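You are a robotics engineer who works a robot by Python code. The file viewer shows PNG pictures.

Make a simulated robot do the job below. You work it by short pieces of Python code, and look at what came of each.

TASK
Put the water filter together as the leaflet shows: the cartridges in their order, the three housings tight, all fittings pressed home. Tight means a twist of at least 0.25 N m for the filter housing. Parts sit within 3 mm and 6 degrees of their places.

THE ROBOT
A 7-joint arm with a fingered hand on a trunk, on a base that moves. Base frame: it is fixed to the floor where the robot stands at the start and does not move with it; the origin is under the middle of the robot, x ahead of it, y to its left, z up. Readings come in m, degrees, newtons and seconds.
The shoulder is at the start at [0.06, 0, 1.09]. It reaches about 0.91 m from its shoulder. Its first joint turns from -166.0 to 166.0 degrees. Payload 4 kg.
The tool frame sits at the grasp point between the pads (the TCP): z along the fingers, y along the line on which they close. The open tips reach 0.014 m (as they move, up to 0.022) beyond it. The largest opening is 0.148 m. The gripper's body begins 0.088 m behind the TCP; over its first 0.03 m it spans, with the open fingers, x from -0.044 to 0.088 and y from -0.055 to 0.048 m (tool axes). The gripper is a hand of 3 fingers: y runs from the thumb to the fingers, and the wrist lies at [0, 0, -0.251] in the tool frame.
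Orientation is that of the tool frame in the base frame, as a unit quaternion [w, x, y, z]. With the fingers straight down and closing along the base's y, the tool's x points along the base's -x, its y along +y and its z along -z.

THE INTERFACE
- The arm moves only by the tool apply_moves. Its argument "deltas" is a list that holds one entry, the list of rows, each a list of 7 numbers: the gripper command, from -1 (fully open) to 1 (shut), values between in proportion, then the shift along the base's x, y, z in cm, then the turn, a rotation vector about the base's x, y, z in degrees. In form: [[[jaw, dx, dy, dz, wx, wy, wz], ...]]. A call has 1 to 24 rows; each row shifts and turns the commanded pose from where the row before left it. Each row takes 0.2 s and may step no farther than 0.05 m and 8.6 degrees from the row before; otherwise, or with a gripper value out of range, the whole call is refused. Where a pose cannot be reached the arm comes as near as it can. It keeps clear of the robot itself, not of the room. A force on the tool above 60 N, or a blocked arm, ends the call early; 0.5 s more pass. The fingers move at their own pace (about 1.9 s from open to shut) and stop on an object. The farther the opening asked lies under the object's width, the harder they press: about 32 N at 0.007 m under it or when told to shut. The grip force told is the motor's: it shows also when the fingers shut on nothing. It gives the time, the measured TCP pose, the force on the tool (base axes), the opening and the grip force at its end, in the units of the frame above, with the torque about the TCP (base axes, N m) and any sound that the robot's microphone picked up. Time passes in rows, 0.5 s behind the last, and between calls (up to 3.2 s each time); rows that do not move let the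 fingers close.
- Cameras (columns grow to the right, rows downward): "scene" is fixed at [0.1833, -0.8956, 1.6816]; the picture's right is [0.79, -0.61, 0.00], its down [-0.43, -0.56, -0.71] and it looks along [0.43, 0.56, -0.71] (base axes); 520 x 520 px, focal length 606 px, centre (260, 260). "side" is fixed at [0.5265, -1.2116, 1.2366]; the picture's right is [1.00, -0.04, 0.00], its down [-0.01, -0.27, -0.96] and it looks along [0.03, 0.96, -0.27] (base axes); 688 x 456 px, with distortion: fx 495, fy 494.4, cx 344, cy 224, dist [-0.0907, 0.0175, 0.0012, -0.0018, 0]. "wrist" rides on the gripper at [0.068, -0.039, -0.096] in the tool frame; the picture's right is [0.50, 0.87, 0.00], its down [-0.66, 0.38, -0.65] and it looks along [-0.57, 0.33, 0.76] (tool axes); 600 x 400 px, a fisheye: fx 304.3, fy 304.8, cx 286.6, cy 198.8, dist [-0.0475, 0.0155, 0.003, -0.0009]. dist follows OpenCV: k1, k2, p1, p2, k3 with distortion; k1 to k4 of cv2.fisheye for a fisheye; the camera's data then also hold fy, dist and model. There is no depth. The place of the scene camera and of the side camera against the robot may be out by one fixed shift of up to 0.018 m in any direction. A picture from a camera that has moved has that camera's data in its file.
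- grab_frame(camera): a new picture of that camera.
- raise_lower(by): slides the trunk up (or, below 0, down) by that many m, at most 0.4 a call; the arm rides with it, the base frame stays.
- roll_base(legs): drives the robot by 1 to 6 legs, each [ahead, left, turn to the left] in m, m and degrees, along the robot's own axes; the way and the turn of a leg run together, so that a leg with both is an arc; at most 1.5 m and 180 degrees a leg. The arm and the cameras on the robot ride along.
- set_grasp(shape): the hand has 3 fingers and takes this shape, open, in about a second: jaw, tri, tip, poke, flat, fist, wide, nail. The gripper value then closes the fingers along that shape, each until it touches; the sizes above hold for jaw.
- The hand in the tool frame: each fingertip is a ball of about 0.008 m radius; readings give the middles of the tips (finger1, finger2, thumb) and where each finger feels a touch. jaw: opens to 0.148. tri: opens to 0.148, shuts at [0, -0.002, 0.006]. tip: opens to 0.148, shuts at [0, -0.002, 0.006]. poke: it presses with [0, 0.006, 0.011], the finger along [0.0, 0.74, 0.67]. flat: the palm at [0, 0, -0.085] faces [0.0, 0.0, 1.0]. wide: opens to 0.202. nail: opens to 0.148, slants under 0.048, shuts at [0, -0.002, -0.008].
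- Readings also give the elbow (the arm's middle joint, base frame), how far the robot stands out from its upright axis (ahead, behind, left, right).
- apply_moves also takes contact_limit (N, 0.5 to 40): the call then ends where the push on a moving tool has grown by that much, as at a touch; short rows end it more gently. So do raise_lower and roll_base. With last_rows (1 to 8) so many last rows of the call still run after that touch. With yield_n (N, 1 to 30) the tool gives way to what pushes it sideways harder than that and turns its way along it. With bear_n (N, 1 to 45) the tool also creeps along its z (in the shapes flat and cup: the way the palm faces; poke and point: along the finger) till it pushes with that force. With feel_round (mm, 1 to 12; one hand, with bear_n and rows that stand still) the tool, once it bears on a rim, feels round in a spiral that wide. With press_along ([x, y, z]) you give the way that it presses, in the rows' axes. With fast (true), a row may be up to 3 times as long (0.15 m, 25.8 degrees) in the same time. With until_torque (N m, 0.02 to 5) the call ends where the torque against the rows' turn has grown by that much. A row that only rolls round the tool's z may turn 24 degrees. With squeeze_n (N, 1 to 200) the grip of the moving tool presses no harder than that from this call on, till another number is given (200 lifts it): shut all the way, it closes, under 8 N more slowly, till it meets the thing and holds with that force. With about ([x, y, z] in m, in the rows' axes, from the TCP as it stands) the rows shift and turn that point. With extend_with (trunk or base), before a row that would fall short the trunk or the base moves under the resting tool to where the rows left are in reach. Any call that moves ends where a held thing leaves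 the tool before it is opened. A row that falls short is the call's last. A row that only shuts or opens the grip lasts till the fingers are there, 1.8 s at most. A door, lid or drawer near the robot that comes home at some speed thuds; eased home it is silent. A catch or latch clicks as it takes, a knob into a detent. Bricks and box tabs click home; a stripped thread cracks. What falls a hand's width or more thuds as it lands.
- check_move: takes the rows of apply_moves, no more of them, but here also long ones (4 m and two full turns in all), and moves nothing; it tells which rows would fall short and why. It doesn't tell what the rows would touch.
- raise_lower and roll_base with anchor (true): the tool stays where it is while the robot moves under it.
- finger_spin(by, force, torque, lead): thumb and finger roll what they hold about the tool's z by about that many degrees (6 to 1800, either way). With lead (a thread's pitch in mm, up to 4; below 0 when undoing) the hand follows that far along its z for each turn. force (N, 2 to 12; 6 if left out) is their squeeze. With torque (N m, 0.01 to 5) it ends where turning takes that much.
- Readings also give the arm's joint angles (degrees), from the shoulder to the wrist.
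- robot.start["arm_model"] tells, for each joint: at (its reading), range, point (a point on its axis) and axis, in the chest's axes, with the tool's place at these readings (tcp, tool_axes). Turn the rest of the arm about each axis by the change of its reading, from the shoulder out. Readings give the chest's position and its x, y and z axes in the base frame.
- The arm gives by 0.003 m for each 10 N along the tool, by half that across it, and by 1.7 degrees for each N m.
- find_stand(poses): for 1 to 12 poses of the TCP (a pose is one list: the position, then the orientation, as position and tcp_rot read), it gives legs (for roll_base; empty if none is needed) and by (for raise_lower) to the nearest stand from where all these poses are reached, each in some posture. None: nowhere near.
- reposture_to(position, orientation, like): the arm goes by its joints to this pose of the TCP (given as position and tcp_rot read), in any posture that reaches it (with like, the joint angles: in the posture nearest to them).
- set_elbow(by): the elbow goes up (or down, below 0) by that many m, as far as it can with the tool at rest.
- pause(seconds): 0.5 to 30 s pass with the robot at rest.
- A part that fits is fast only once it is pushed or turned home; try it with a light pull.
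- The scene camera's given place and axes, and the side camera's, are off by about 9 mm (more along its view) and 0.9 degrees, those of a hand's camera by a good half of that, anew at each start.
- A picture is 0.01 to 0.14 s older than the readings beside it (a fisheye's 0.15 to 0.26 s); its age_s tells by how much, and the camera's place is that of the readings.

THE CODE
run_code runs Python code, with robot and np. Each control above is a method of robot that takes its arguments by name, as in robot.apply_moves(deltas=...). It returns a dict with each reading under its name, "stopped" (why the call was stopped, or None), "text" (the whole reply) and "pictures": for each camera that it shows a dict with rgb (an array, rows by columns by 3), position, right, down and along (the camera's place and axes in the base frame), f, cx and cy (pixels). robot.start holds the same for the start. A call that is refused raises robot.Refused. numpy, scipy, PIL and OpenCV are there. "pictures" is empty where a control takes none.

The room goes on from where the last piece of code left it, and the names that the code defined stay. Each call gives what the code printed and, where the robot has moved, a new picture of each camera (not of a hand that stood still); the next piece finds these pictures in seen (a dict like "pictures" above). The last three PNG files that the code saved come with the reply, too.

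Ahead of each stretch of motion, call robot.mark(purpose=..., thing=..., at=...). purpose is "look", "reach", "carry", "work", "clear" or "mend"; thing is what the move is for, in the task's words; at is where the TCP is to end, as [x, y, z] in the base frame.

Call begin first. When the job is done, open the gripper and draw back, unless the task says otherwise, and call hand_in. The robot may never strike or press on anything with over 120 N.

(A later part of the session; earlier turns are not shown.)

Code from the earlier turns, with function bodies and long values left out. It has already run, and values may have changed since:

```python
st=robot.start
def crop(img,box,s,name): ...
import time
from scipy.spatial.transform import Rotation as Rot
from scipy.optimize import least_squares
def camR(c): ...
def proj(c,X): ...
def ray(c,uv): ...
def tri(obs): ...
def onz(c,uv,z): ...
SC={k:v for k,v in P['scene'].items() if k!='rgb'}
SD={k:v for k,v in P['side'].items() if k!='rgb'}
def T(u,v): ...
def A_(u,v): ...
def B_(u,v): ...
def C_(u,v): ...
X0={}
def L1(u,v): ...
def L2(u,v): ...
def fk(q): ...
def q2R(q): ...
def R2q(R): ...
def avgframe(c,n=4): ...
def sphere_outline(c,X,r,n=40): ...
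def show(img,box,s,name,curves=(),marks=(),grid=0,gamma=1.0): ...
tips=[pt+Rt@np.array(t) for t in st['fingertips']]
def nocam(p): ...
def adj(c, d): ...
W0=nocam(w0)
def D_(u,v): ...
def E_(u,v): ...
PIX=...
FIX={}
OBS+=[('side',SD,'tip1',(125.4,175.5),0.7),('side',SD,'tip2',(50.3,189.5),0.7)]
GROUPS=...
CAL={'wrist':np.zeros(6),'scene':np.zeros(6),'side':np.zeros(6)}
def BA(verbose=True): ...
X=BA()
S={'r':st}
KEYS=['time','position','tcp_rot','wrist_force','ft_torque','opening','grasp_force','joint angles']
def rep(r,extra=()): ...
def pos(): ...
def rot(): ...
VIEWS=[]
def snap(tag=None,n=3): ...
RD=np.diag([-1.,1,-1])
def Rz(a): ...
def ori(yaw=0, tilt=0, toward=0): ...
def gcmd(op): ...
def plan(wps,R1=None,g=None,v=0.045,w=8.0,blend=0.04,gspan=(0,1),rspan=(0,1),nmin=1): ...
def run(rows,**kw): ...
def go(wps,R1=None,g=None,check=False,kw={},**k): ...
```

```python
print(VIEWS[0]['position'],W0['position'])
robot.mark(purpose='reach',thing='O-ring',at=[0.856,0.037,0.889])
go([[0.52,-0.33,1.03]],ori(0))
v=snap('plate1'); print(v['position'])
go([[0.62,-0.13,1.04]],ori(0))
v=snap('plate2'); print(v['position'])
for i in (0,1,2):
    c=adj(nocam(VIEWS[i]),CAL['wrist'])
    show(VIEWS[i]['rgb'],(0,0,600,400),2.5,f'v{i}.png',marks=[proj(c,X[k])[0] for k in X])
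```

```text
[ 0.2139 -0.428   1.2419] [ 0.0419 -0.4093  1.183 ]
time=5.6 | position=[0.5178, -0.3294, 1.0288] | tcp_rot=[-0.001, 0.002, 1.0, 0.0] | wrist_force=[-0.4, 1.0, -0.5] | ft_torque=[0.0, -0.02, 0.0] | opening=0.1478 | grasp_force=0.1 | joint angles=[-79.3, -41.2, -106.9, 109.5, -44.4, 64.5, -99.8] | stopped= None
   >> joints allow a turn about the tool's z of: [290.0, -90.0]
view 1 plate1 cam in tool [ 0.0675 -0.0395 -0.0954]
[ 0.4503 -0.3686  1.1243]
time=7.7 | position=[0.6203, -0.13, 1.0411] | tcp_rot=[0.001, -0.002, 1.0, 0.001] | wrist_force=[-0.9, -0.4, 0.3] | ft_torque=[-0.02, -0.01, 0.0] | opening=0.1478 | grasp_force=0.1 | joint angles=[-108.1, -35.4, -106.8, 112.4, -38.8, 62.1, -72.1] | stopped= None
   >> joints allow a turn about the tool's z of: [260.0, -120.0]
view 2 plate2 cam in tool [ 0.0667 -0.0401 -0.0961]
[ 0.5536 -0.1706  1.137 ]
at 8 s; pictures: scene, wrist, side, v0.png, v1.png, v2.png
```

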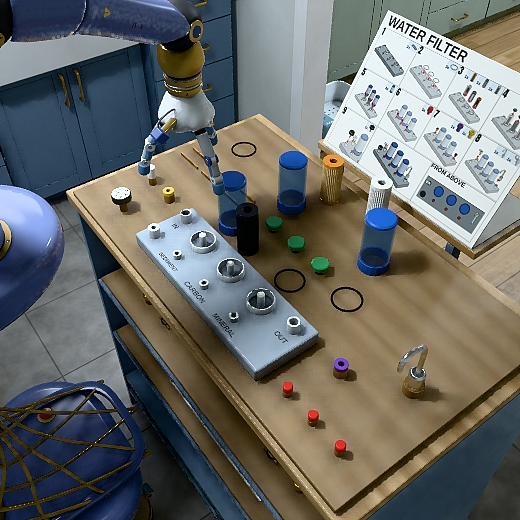

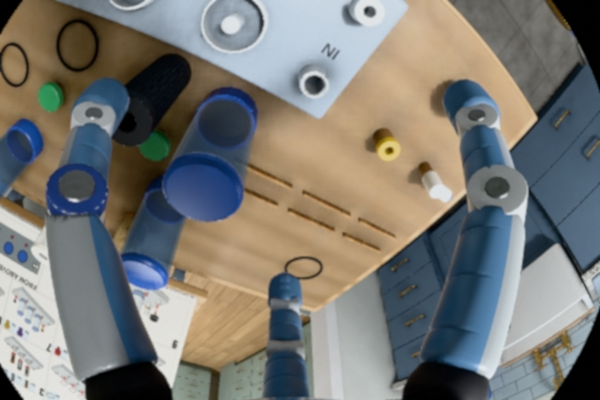

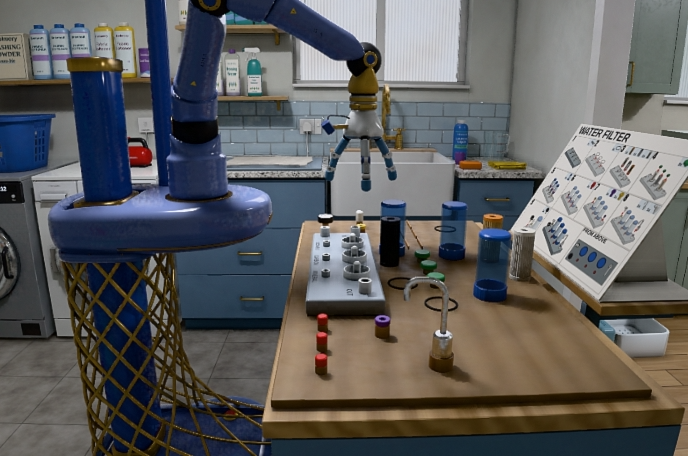

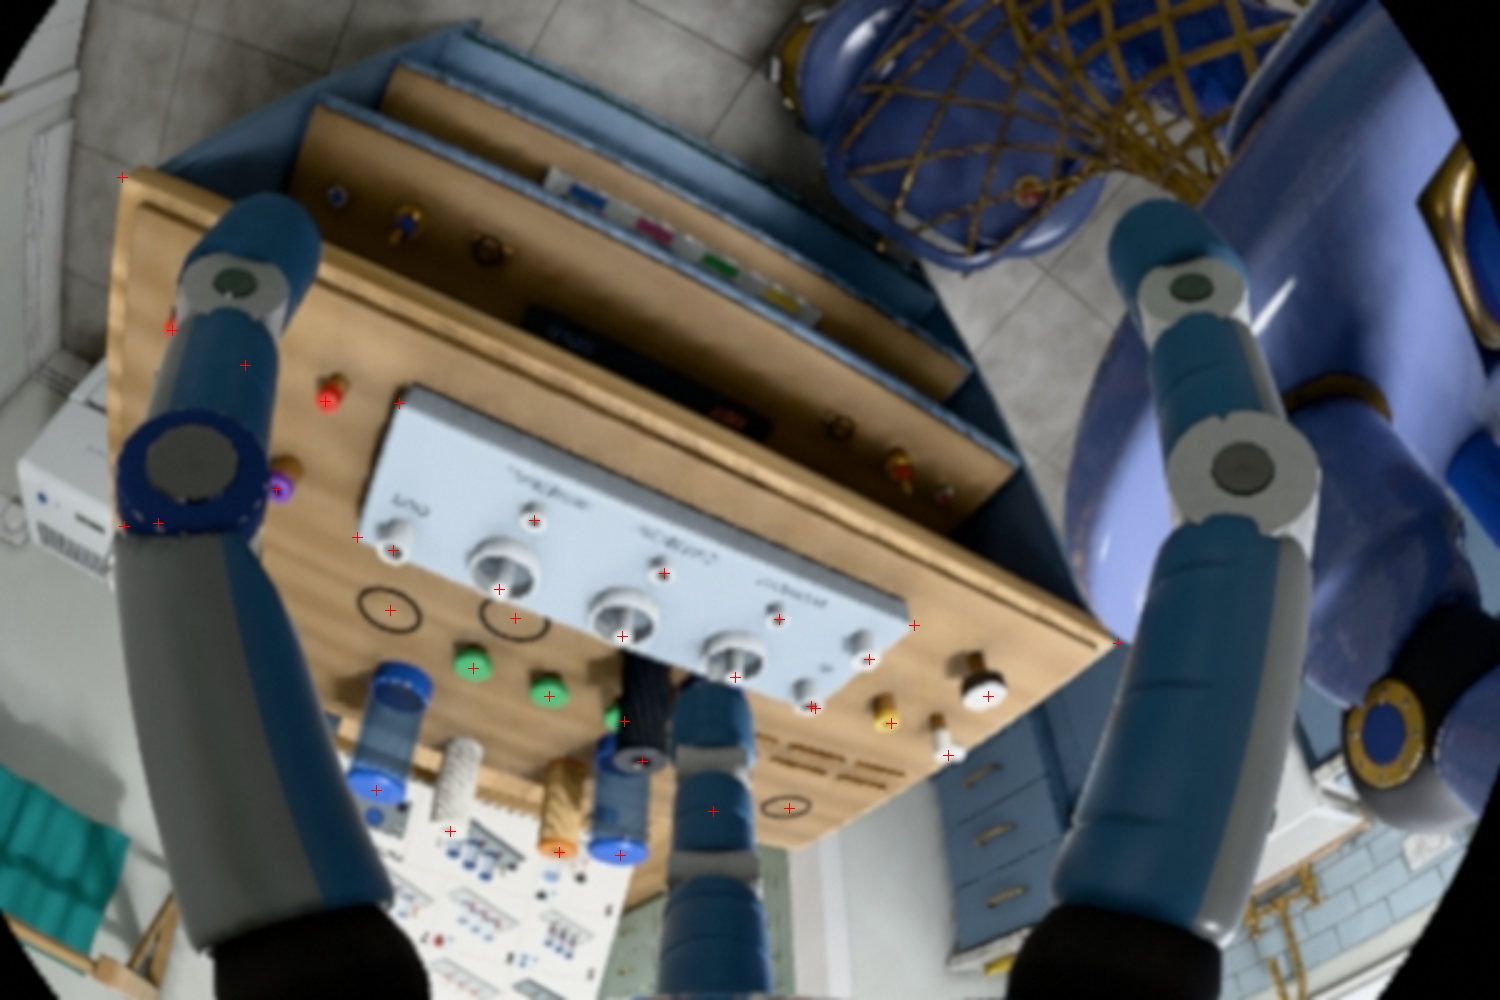

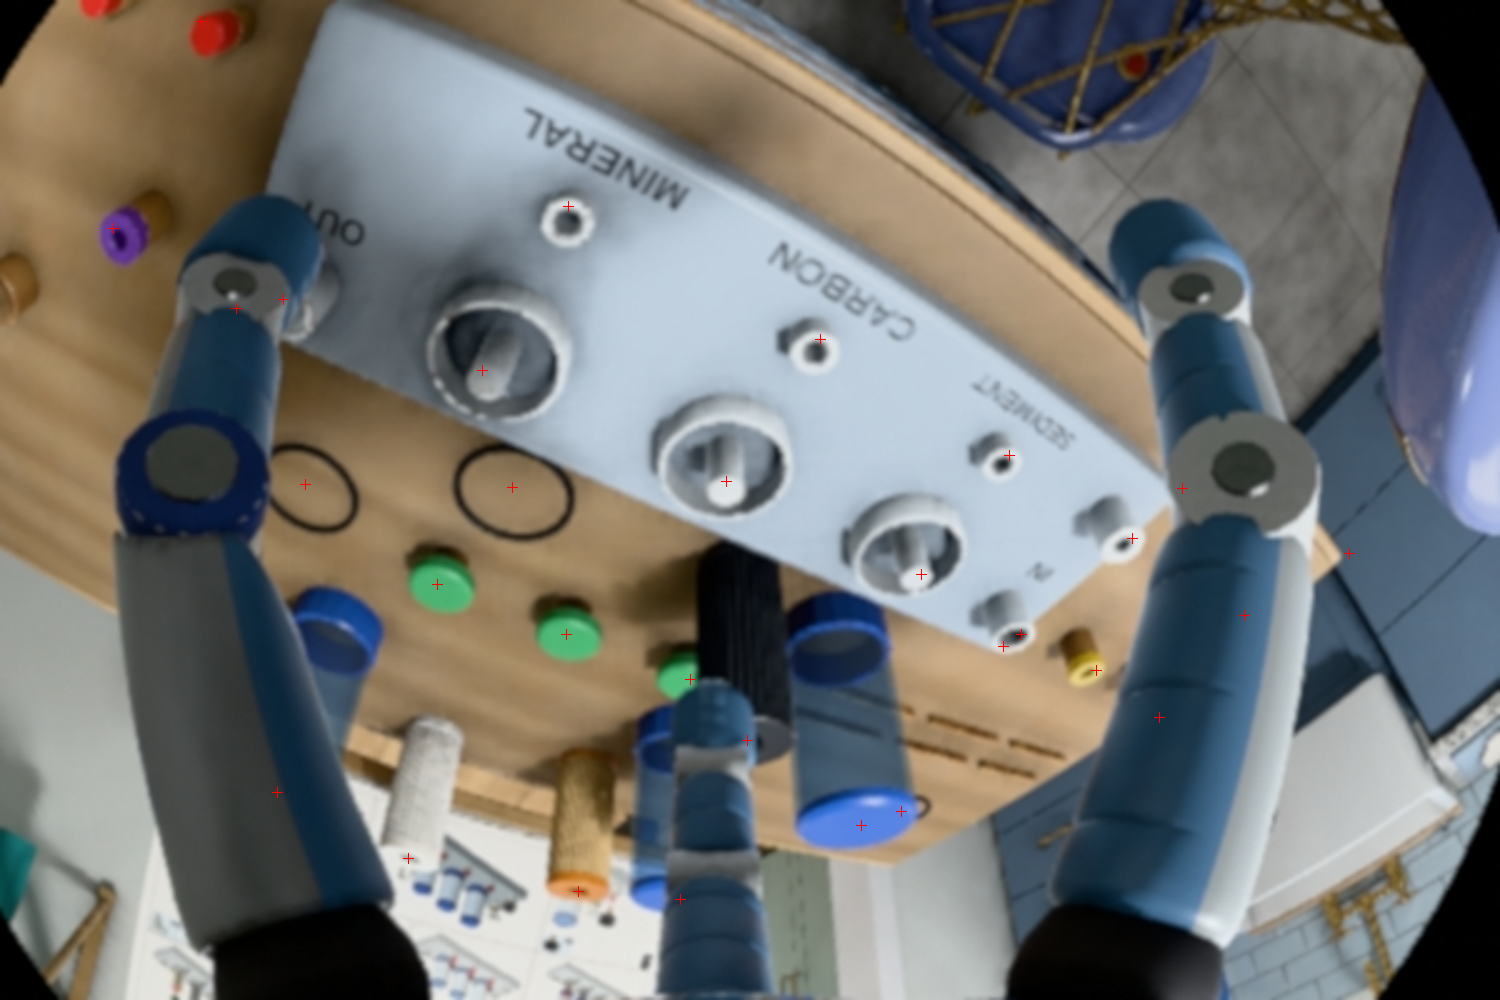

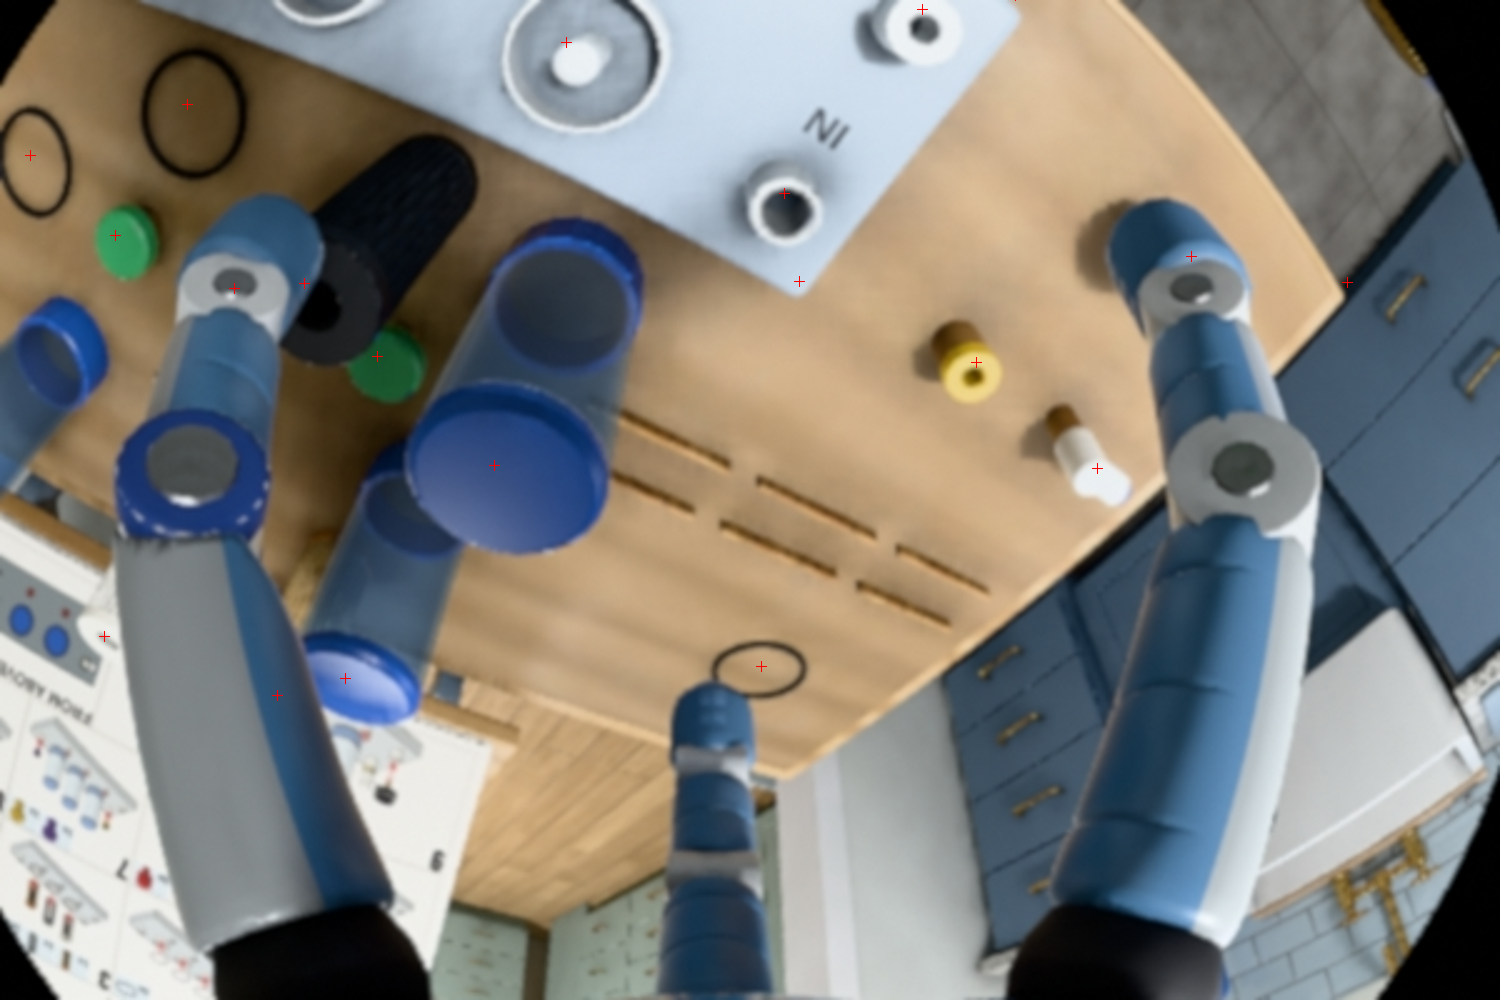

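```python
for v in VIEWS: v['cam']=nocam(v)
man={0:{'red1':(328,400),'portOUT':(395,552),'v3':(534,521),'v2':(662,573),'v1':(777,619),'portG':(866,658),'post3':(500,591),'post2':(622,638),'post1':(734,679),'r3':(390,610),'g3':(474,668),'g2':(549,696),'r1':(786,807),'yellow':(888,722),'gauge':(985,696),'hC':(376,789),'orange':(559,852),'black':(642,761),'hB':(618,854)},
1:{'red1':(210,34),'purple':(120,238),'v3':(567,224),'v2':(816,352),'v1':(1002,464),'portG':(1124,544),'portIN':(1015,638),'post2':(726,493),'post1':(916,580),'post3':(485,386),'r2':(514,492),'g3':(441,588),'g2':(568,638),'yellow':(1087,673),'hA':(857,824),'orange':(578,890)},
2:{'portG':(924,29),'portIN':(785,211),'post1':(576,63),'r2':(194,113),'r3':(35,161),'g3':(122,244),'black':(320,311),'yellow':(973,376),'r1':(759,669),'cornerFR':(797,296),'tabFL':(1344,297)}}
for i,m in man.items():
    for k,uv in m.items(): OBS.append(('wrist',VIEWS[i]['cam'],k,E_(*uv),0.7))
VD={} # per-view pose corrections
def BA(verbose=True,only=None):
    names=sorted({o[2] for o in OBS if o[2] not in FIX})
    ix={n:i for i,n in enumerate(names)}
    byview={}
    for o in OBS: byview.setdefault(id(o[1]),[]).append(o)
    wv=[k for k,ol in byview.items() if ol[0][0]=='wrist']; wi={k:i for i,k in enumerate(wv)}
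    nL=len(names)*3
    pre=[(k,ol[0][0],ol[0][1],np.array([ix.get(o[2],-1) for o in ol]),np.array([FIX.get(o[2],np.zeros(3)) for o in ol]),np.array([o[3] for o in ol]),np.array([o[4] for o in ol])[:,None]) for k,ol in byview.items()]
    Xp=np.array([X.get(n,X0.get(n)) for n in names])
    def unpack(x): return {'wrist':x[:6],'scene':x[6:12],'side':x[12:18]},x[18:21],x[21:21+nL].reshape(-1,3),x[21+nL:].reshape(-1,6)
    def res(x):
        cal,sh,L,D=unpack(x); r=[]
        for k,kind,cam,ii,F,uv,sg in pre:
            c=adj(cam,cal[kind]+(D[wi[k]] if k in wi else 0))
            Xs=np.where(ii[:,None]>=0,L[ii],F)
            r.append(((proj(c,Xs)-uv)/sg).ravel())
        r.append(cal['wrist'][:3]/0.003); r.append(cal['wrist'][3:]/np.radians(0.35))
        for k,c in(('scene',SC),('side',SD)):
            r.append((camR(c).T@cal[k][:3]-sh)/0.006); r.append(cal[k][3:]/np.radians(0.55))
        r.append(sh/0.009)
        r.append((D[:,:3]/0.0005).ravel()); r.append((D[:,3:]/np.radians(0.08)).ravel())
        for g in GROUPS:
            z=np.array([L[ix[n],2] for n in g if n in ix]); r.append((z-z.mean())/0.0002)
        for a,b in SAMEXY:
            if a in ix and b in ix: r.append((L[ix[a],:2]-L[ix[b],:2])/0.0001)
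        for a,z,s in ZPRIOR:
            if a in ix: r.append([(L[ix[a],2]-z)/s])
        r.append((L-Xp).ravel()/0.1)
        return np.concatenate(r)
    x0=np.concatenate([CAL['wrist'],CAL['scene'],CAL['side'],np.zeros(3),Xp.ravel()]+[VD.get(k,np.zeros(6)) for k in wv])
    s=least_squares(res,x0,loss='soft_l1',f_scale=2.0,x_scale=0.001,max_nfev=25)
    cal,sh,L,D=unpack(s.x); CAL.update(cal)
    for k in wv: VD[k]=D[wi[k]]
    C=np.linalg.inv(s.jac.T@s.jac); sd=np.sqrt(np.diag(C))
    X.update({n:L[ix[n]] for n in names})
    if verbose:
        print('cost',s.cost,len(s.fun))
        for k in cal: print(k,cal[k][:3]*1000,np.degrees(cal[k][3:]))
        print('sd wrist',sd[:3]*1000,np.degrees(sd[3:6]))
        print('views',(D[:,:3]*1000).round(1).tolist())
        for n in names:
            if only is None or n in only: print(n,X[n],(sd[21+3*ix[n]:24+3*ix[n]]*1000).round(1))
SAMEXY=[];ZPRIOR=[]
def wc(v): return adj(v['cam'],CAL['wrist']+VD.get(id(v['cam']),0))
t=time.time();BA();print(time.time()-t)
```

```text
cost 38.06273257457089 452
wrist [ 0.6326 -0.1455 -1.8458] [ 0.7434 -0.4197  0.1196]
scene [ 2.0696 -7.768  -2.4647] [ 0.6345 -0.0062  0.1656]
side [4.9359 6.0987 4.2483] [-0.2629 -0.6917  0.0349]
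sd wrist [2.7582 1.2964 1.5939] [0.1095 0.1065 0.1189]
views [[-0.1, -0.1, 0.3], [-0.0, 0.3, -0.1], [0.2, -0.2, -0.6], [-0.0, 0.0, 0.3]]
black [ 0.6761 -0.2212  0.9702] [2.  2.7 1.8]
cornerFL [ 0.5136 -0.0834  0.8988] [1.8 3.  1.6]
cornerFR [ 0.6399 -0.0848  0.8988] [1.9 2.8 1.6]
cornerNL [ 0.5062 -0.47    0.8988] [1.9 2.7 1.6]
cornerNR [ 0.6337 -0.4717  0.8987] [2.1 2.7 1.6]
elbow [0.6333 0.0634 0.9148] [2.2 3.8 2.2]
g1 [ 0.7478 -0.2103  0.8922] [2.2 3.  1.8]
g2 [ 0.7458 -0.2812  0.8922] [2.2 2.8 1.8]
g3 [ 0.7448 -0.3506  0.8922] [2.1 2.7 1.8]
gauge [0.5421 0.0234 0.9152] [1.9 3.2 1.8]
hA [ 0.69   -0.1539  0.9892] [2.  2.9 1.8]
hB [ 0.8217 -0.1749  0.9892] [2.3 3.  1.8]
hC [ 0.8353 -0.3977  0.9893] [2.5 2.9 1.8]
orange [ 0.8985 -0.2071  0.9702] [2.5 2.9 1.8]
portG [ 0.539  -0.1109  0.9214] [1.8 2.7 1.6]
portIN [ 0.6093 -0.1123  0.922 ] [1.8 2.8 1.6]
portOUT [ 0.6036 -0.4421  0.922 ] [2.  2.7 1.6]
post1 [ 0.5978 -0.1877  0.9269] [1.8 2.7 1.6]
post2 [ 0.596  -0.2779  0.927 ] [1.9 2.7 1.6]
post3 [ 0.5949 -0.3678  0.9269] [1.9 2.6 1.6]
purple [ 0.6216 -0.5383  0.8985] [2.1 2.7 1.7]
r1 [0.8615 0.0431 0.8723] [2.5 3.2 1.8]
r2 [ 0.6851 -0.3359  0.8723] [2.  2.7 1.8]
r3 [ 0.7373 -0.4325  0.8723] [2.2 2.7 1.8]
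red1 [ 0.5317 -0.516   0.8939] [1.9 2.6 1.6]
red2 [ 0.5311 -0.5762  0.894 ] [2.  2.7 1.6]
red3 [ 0.5299 -0.6361  0.894 ] [2.1 2.7 1.6]
tabFL [0.477  0.1697 0.8581] [2.1 3.5 1.9]
tabNL [ 0.4617 -0.7197  0.8581] [2.3 3.  1.9]
tapbody [ 0.6899 -0.6305  0.9201] [2.4 2.8 1.9]
taptip [ 0.6398 -0.6295  0.9693] [2.3 2.7 1.7]
v1 [ 0.5417 -0.1868  0.9119] [1.8 2.8 1.5]
v2 [ 0.54   -0.2765  0.912 ] [1.8 2.7 1.5]
v3 [ 0.5389 -0.3663  0.912 ] [1.8 2.6 1.5]
white [ 0.925  -0.3139  0.9701] [2.6 3.  1.8]
yellow [ 0.6315 -0.0067  0.8973] [2.  3.  1.9]
5.074139595031738
at 8 s; pictures: none, as the robot has not moved
```

```python
robot.mark(purpose='reach',thing='O-ring',at=[0.8615,0.043,0.884])
rep(robot.set_grasp(shape='nail'),['fingertips']); S['g']=-1
go([[0.76,0.0,1.02],[0.8615,0.043,0.92]],ori(-30),g=gcmd(0.068),blend=0.08)
print(S['r']['fingertips'])
v=snap('r1'); v['cam']=nocam(v)
def circ(Xc,r,n=90,R=None):
    t=np.linspace(0,2*np.pi,n,endpoint=False); d=np.stack([np.cos(t),np.sin(t),0*t],1)*r
    if R is not None: d=d@R.T
    return np.array(Xc)+d
def tipsW(v): return [v['tcp']+v['R']@t for t in v['tips']]
c=wc(v)
show(v['rgb'],(0,0,600,400),2.5,'a.png',[proj(c,circ(X['r1'],0.027))]+[proj(c,sphere_outline(c,t,0.008)) for t in tipsW(v)])
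sd_=avgframe('side');sc_=avgframe('scene')
show(sd_['rgb'],(400,130,500,250),8,'b.png')
show(sc_['rgb'],(190,40,300,180),7,'c.png')
```

```text
time=8.6 | position=[0.6201, -0.1297, 1.0407] | tcp_rot=[0.001, -0.002, 1.0, 0.001] | wrist_force=[-0.8, -0.6, -0.1] | ft_torque=[-0.02, 0.0, -0.02] | opening=0.1478 | grasp_force=0.1 | joint angles=[-108.0, -35.4, -106.7, 112.5, -38.8, 62.0, -72.1] | fingertips=[[0.0708, 0.041, 0.0066], [-0.0715, 0.0407, 0.0052], [-0.0001, -0.082, 0.0061]] | stopped= None
time=11.2 | position=[0.8623, 0.042, 0.9205] | tcp_rot=[0.0, 0.259, 0.966, 0.0] | wrist_force=[0.2, 0.6, 0.1] | ft_torque=[0.01, -0.01, -0.02] | opening=0.0687 | grasp_force=0.1 | joint angles=[-164.0, -78.6, -111.8, 47.8, -66.6, 82.2, -32.2] | stopped= None
   >> joints allow a turn about the tool's z of: [200.0, -140.0]
[[0.0328, 0.019, 0.0045], [-0.033, 0.0194, 0.0042], [-0.0001, -0.0401, 0.0034]]
view 3 r1 cam in tool [ 0.0679 -0.0397 -0.0962]
at 11 s; pictures: scene, wrist, side, a.png, b.png, c.png
```

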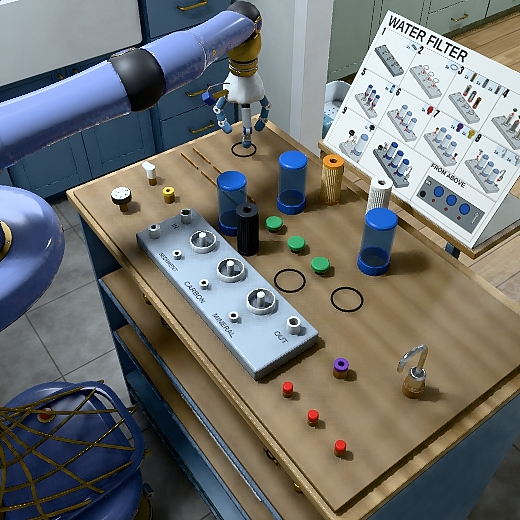

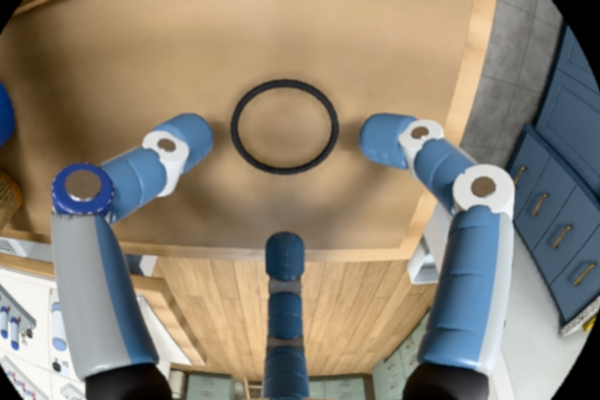

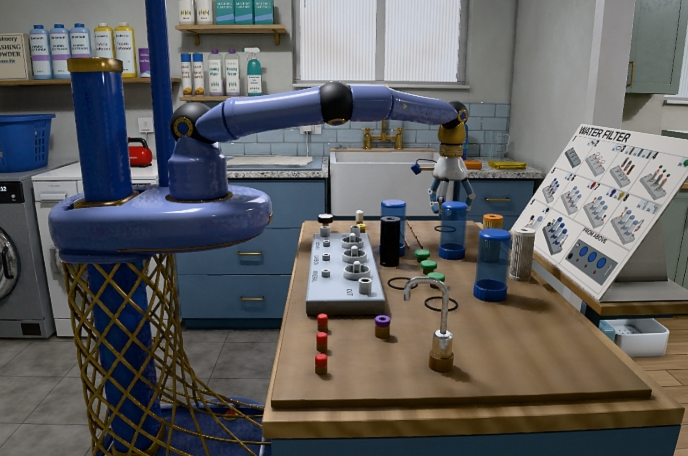

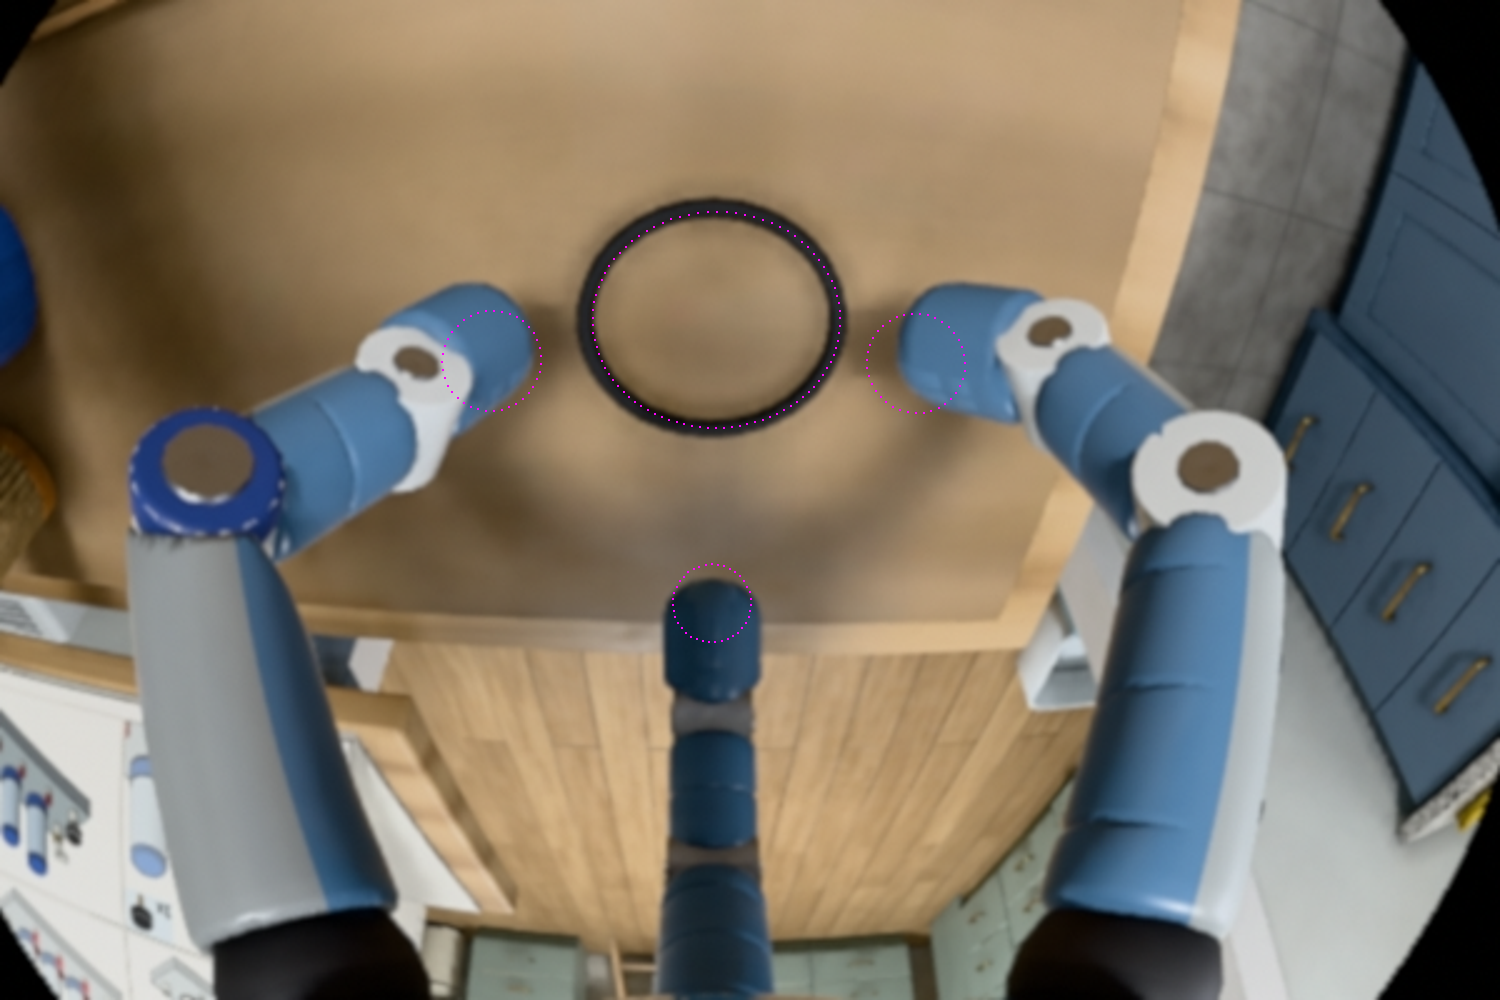

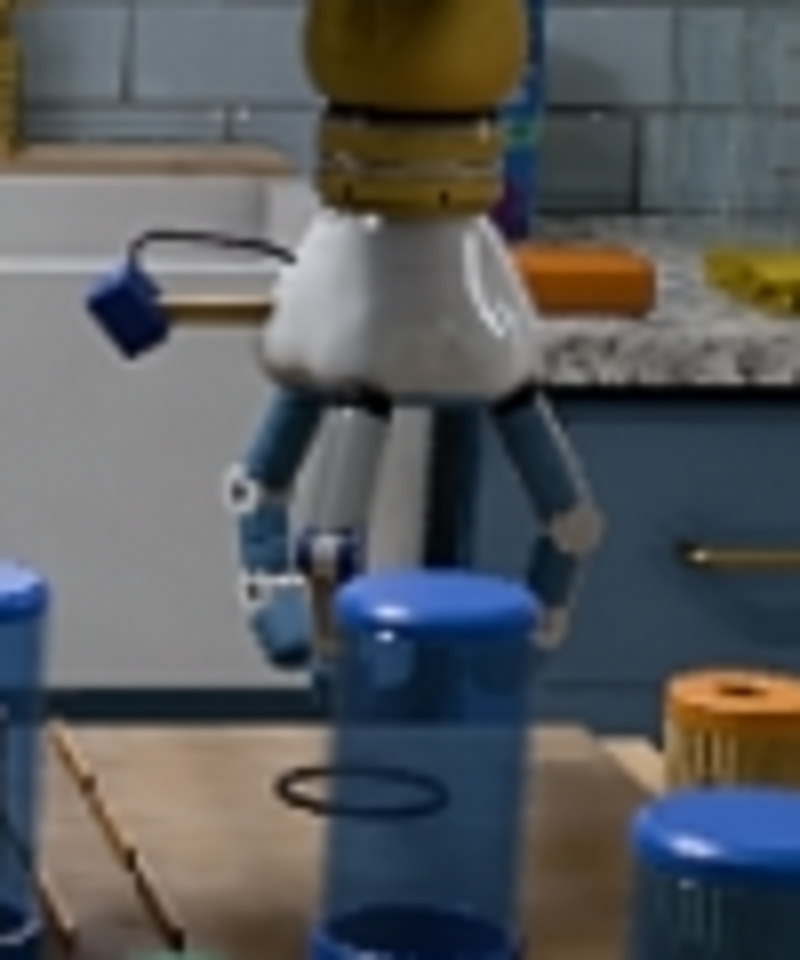

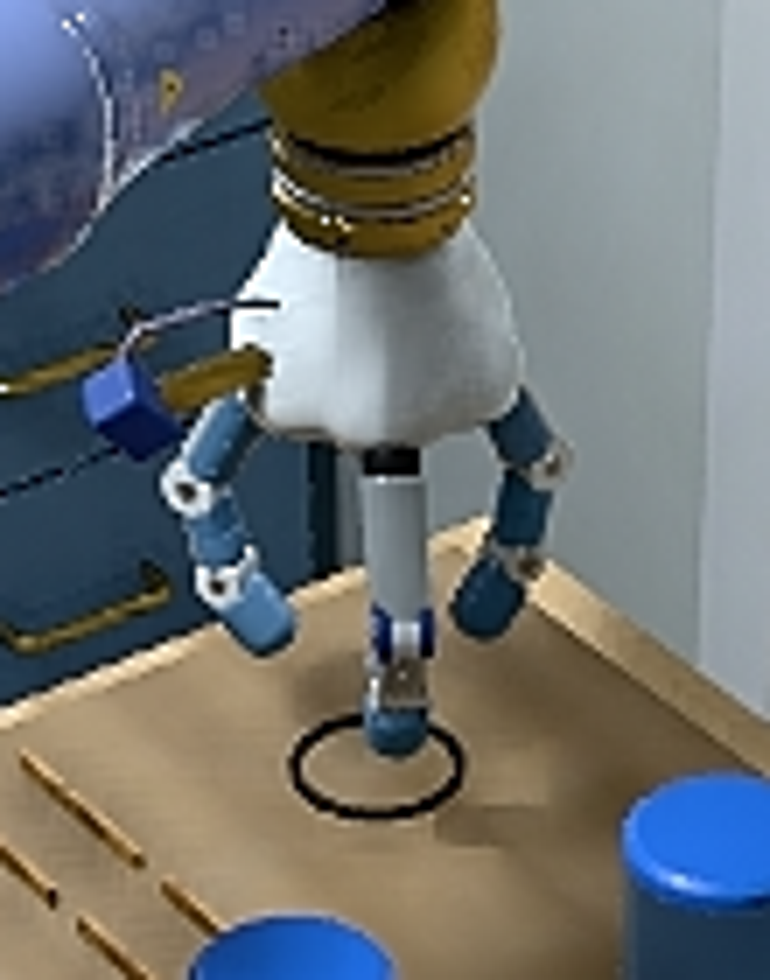

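```python
from scipy.ndimage import map_coordinates, gaussian_filter1d
def chan(img,ch):
    f=img.astype(float)
    if callable(ch): return ch(f)
    return {'gray':f.mean(2),'r':f[...,0],'g':f[...,1],'b':f[...,2],'gr':f[...,1]-f[...,0],'br':f[...,2]-f[...,0],'rg':f[...,0]-f[...,1],'rb':f[...,0]-f[...,2]}[ch]
def fitcirc(img,c,X0_,r,mode='dark',ch='gray',span=0.003,arc=None,fixr=False,it=3,R=None,sm=0.0004,keep=0.35):
    # mode: dark/bright line, 'up'/'down' edge going outward.  arc: list of (a0,a1) degrees
    I=chan(img,ch); Xc=np.array(X0_,float); R=np.eye(3) if R is None else R
    t=np.radians(np.arange(0,360,4.))
    if arc: t=np.concatenate([np.radians(np.arange(a,b,4.)) for a,b in arc])
    D=np.stack([np.cos(t),np.sin(t),0*t],1)
    for k in range(it):
        s=np.arange(-span,span+1e-9,0.0001); s2=np.arange(-span-0.0015,span+0.0015+1e-9,0.0001)
        G=Xc+(D[:,None,:]*(r+s2)[None,:,None])@R.T
        uv=proj(c,G.reshape(-1,3)); pr=map_coordinates(I,[uv[:,1],uv[:,0]],order=3,mode='nearest').reshape(len(t),-1)
        if mode in('dark','bright'):
            q=gaussian_filter1d(pr,sm/0.0001,axis=1); q=q-np.median(q,axis=1)[:,None]
            if mode=='dark': q=-q
        else:
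            q=gaussian_filter1d(pr,sm/0.0001,axis=1,order=1)
            if mode=='down': q=-q
        q=q[:,15:15+len(s)]
        j=q.argmax(1); w=q.max(1); ok=(j>0)&(j<len(s)-1)&(w>keep*np.percentile(w,75))
        if ok.sum()<6: return Xc,r,9,np.zeros((0,2))
        pt_=D[ok,:2]*(r+s[j[ok]])[:,None]
        f=lambda x:(np.linalg.norm(pt_-x[:2],axis=1)-(r if fixr else x[2]))/0.0002
        o=least_squares(f,[0,0,r],loss='cauchy',x_scale=0.001)
        Pw=Xc+np.c_[pt_,np.zeros(len(pt_))]@R.T
        Xc=Xc+R@np.array([o.x[0],o.x[1],0])
        if not fixr: r=o.x[2]
        span=max(span*0.6,0.0012)
    return Xc,r,np.median(np.abs(o.fun))*0.2,proj(c,Pw)
v=VIEWS[3];c=wc(v)
for mode,r0 in(('dark',0.028),('down',0.026),('up',0.030)):
    print(mode,fitcirc(v['rgb'],c,X['r1'],r0,mode,sm=0.0008 if mode=='dark' else 0.0004)[:3])
for i,k in((1,'r2'),(2,'r2'),(2,'r3'),(0,'r3'),(2,'r1')):
    print(i,k,fitcirc(VIEWS[i]['rgb'],wc(VIEWS[i]),X[k],0.028,'dark',sm=0.0008,span=0.004)[:3])
print(v['tcp'],v['position'])
```

```text
dark (array([0.8606, 0.042 , 0.8723]), np.float64(0.02714913240214784), np.float64(0.09979457615418193))
down (array([0.861 , 0.0421, 0.8723]), np.float64(0.025249196555166827), np.float64(0.1033616917100258))
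up (array([0.8614, 0.0421, 0.8723]), np.float64(0.029698887659489092), np.float64(0.1162357037907142))
1 r2 (array([ 0.6863, -0.3359,  0.8723]), np.float64(0.02711390129936581), np.float64(0.06846418569773915))
2 r2 (array([ 0.6858, -0.3366,  0.8723]), np.float64(0.027095286776311376), np.float64(0.13587598996943337))
2 r3 (array([ 0.7379, -0.4336,  0.8723]), np.float64(0.027155168213404215), np.float64(0.06780825259843602))
0 r3 (array([ 0.7395, -0.4326,  0.8723]), np.float64(0.027019090505291443), np.float64(0.18159719687761178))
2 r1 (array([0.8636, 0.0446, 0.8723]), np.float64(0.027195942560724638), np.float64(0.1447240563016046))
[0.8623 0.042  0.9205] [0.7837 0.0416 1.0167]
at 11 s; pictures: none, as the robot has not moved
```

```python
def touch(dz,lim=3,step=0.004,d=(0,0,-1),**kw):
    n=int(np.ceil(dz/step)); d=np.array(d,float)*dz/n*100
    return run([[S['g'],*map(float,d),0,0,0]]*n,contact_limit=lim,**kw)
go([[0.8614,0.0421,0.892]],ori(-30),g=gcmd(0.065))
r=touch(0.018,3,0.003)
print(r['text'])
v=snap('r1touch'); v['cam']=nocam(v); c=wc(v)
show(v['rgb'],(120,60,460,320),4,'a.png',[proj(c,circ(X['r1'],0.0273))]+[proj(c,sphere_outline(c,t,0.008)) for t in tipsW(v)])
```

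```text
time=11.9 | position=[0.8601, 0.0446, 0.8909] | tcp_rot=[0.0, 0.258, 0.966, 0.001] | wrist_force=[0.7, 0.4, 0.0] | ft_torque=[0.03, -0.04, -0.01] | opening=0.0657 | grasp_force=0.0 | joint angles=[-163.9, -80.7, -112.8, 48.9, -67.7, 79.5, -31.3] | stopped= None
   >> joints allow a turn about the tool's z of: [200.0, -140.0]
time=13.3 | position=[0.861, 0.0426, 0.8832] | tcp_rot=[0.0, 0.258, 0.966, 0.002] | wrist_force=[0.0, -0.3, 2.1] | ft_torque=[-0.04, -0.02, -0.01] | opening=0.0641 | grasp_force=0.0 | joint angles=[-163.9, -81.5, -113.0, 48.9, -68.1, 78.7, -31.4] | stopped= stopped in row 5: the force on the tool changed by as much as was asked; the commanded pose now lies on the row's line, as far along as the tool got
   >> touch: [-, [-0.034, 0.0192, 0.011], -]
   >> joints allow a turn about the tool's z of: [200.0, -140.0]
   >> stopped in row 5: the force on the tool changed by as much as was asked; the commanded pose now lies on the row's line, as far along as the tool got
time: 13.3
position: [0.861, 0.0426, 0.8832]
tcp_rot: [0.0, 0.258, 0.966, 0.002]
wrist_force: [0.0, -0.3, 2.1]
ft_torque: [-0.04, -0.02, -0.01]
opening: 0.0641
grasp_force: 0.0
shape: nail
fingertips: [[0.0356, 0.02, 0.0023], [-0.0354, 0.0201, 0.0027], [0.0, -0.0399, 0.0014]]
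touch: [-, [-0.034, 0.0192, 0.011], -]
joint angles: [-163.9, -81.5, -113.0, 48.9, -68.1, 78.7, -31.4]
elbow: [0.5636, -0.0823, 1.1819]
joints allow a turn about the tool's z of: [200.0, -140.0]
trunk travel left (down, up): [-0.583, 0.007]
robot x, y, heading: [0.1716, -0.0206, -0.1]
stands out: [0.766, 0.317, 0.312, 0.282]
chest position: [0.1732, -0.0195, 1.147]
chest axes: [[1.0, -0.0013, -0.0001], [0.0013, 1.0, 0.0], [0.0001, 0.0, 1.0]]
stopped in row 5: the force on the tool changed by as much as was asked; the commanded pose now lies on the row's line, as far along as the tool got
view 4 r1touch cam in tool [ 0.0693 -0.0394 -0.0961]
at 13 s; pictures: scene, wrist, side, a.png
```

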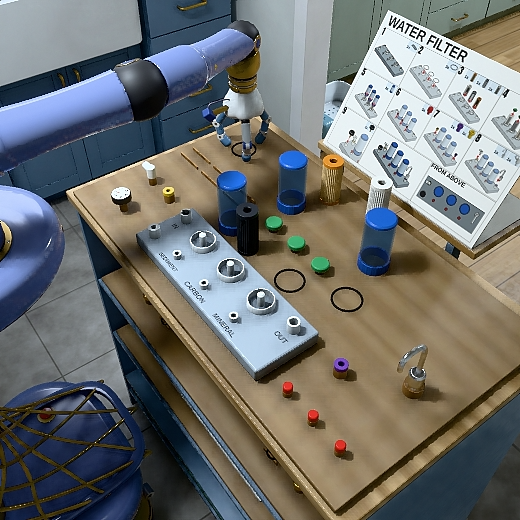

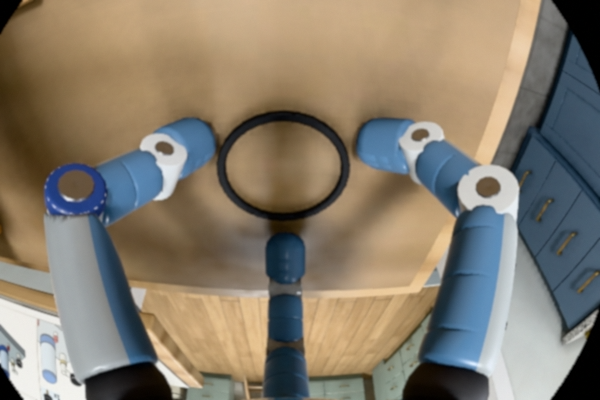

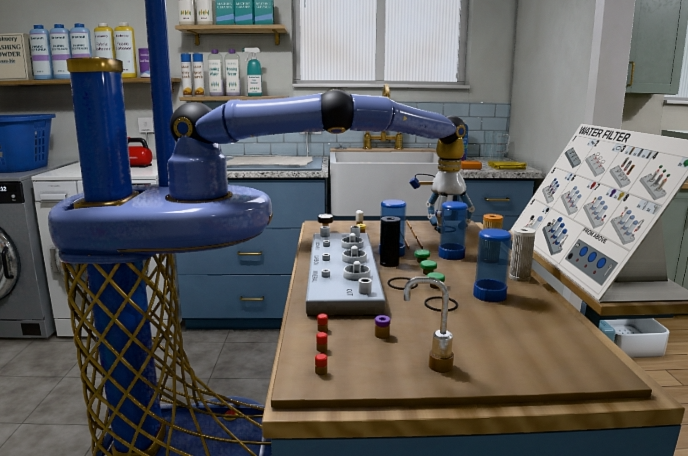

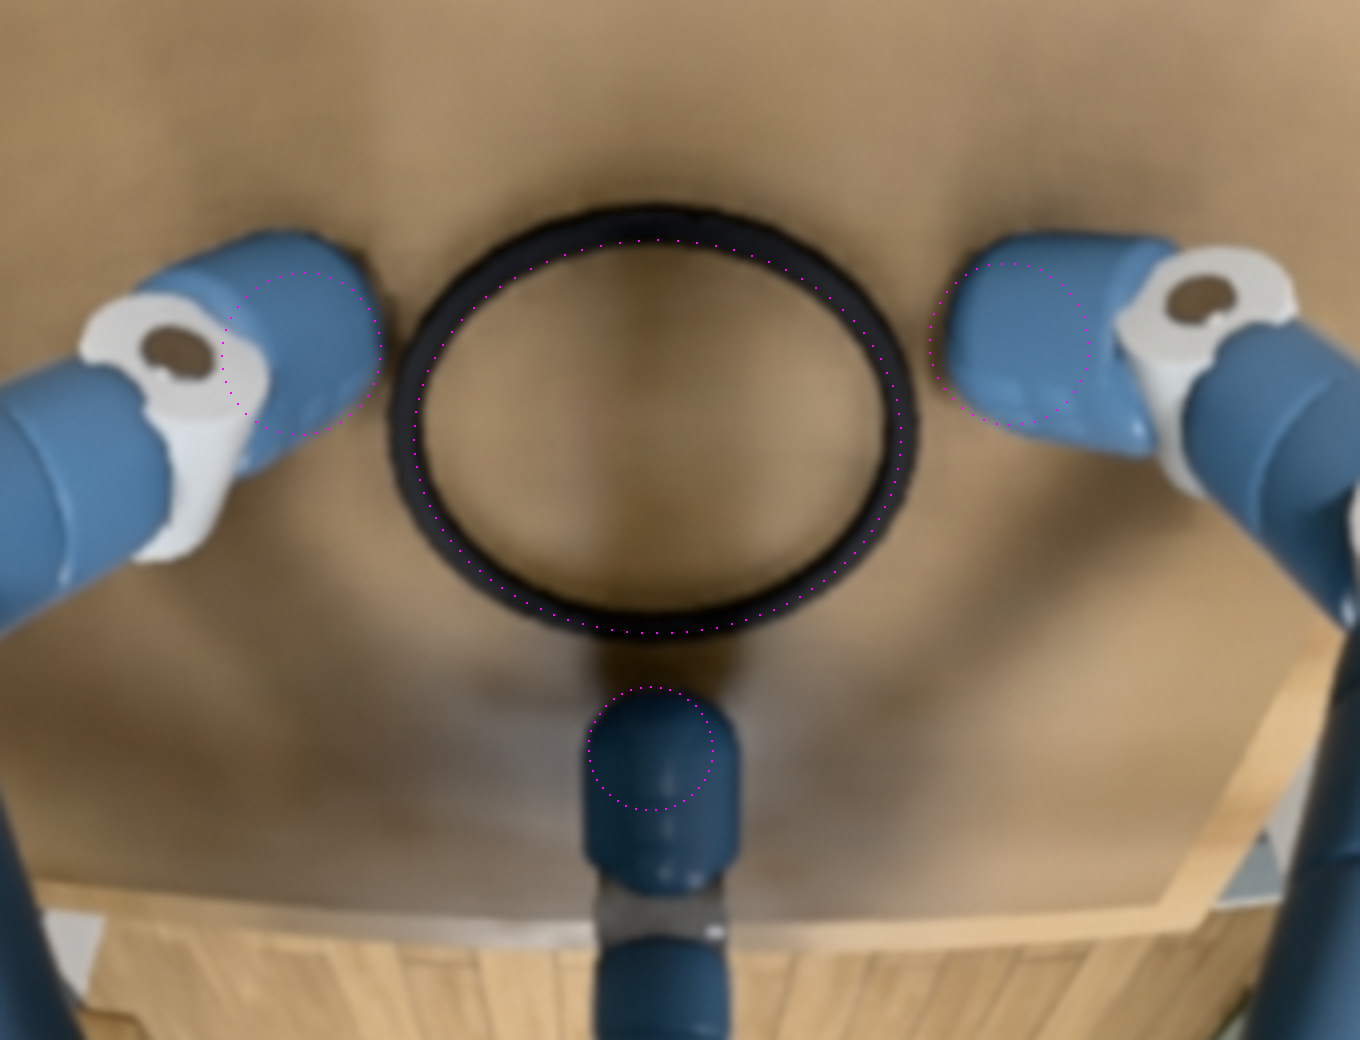

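```python
r=run([[1,0,0,0,0,0,0]],squeeze_n=5,bear_n=3)
print(r['fingertips'])
v=snap('r1grip'); v['cam']=nocam(v); c=wc(v)
show(v['rgb'],(120,60,460,320),4,'a.png',[proj(c,circ(X['r1'],0.0273))]+[proj(c,sphere_outline(c,t,0.008)) for t in tipsW(v)])
```

```text
time=16.2 | position=[0.8614, 0.0439, 0.8812] | tcp_rot=[0.0, 0.258, 0.966, 0.001] | wrist_force=[-0.5, 1.1, -0.1] | ft_torque=[0.01, 0.03, 0.01] | opening=0.0 | grasp_force=5.2 | joint angles=[-164.0, -81.6, -113.1, 48.6, -68.1, 78.7, -31.5] | stopped= None
   >> joints allow a turn about the tool's z of: [200.0, -140.0]
[[0.0076, 0.0035, -0.007], [-0.0058, 0.0027, -0.0054], [-0.0003, -0.0094, -0.0069]]
view 5 r1grip cam in tool [ 0.0681 -0.04   -0.0972]
at 16 s; pictures: scene, wrist, side, a.png
```

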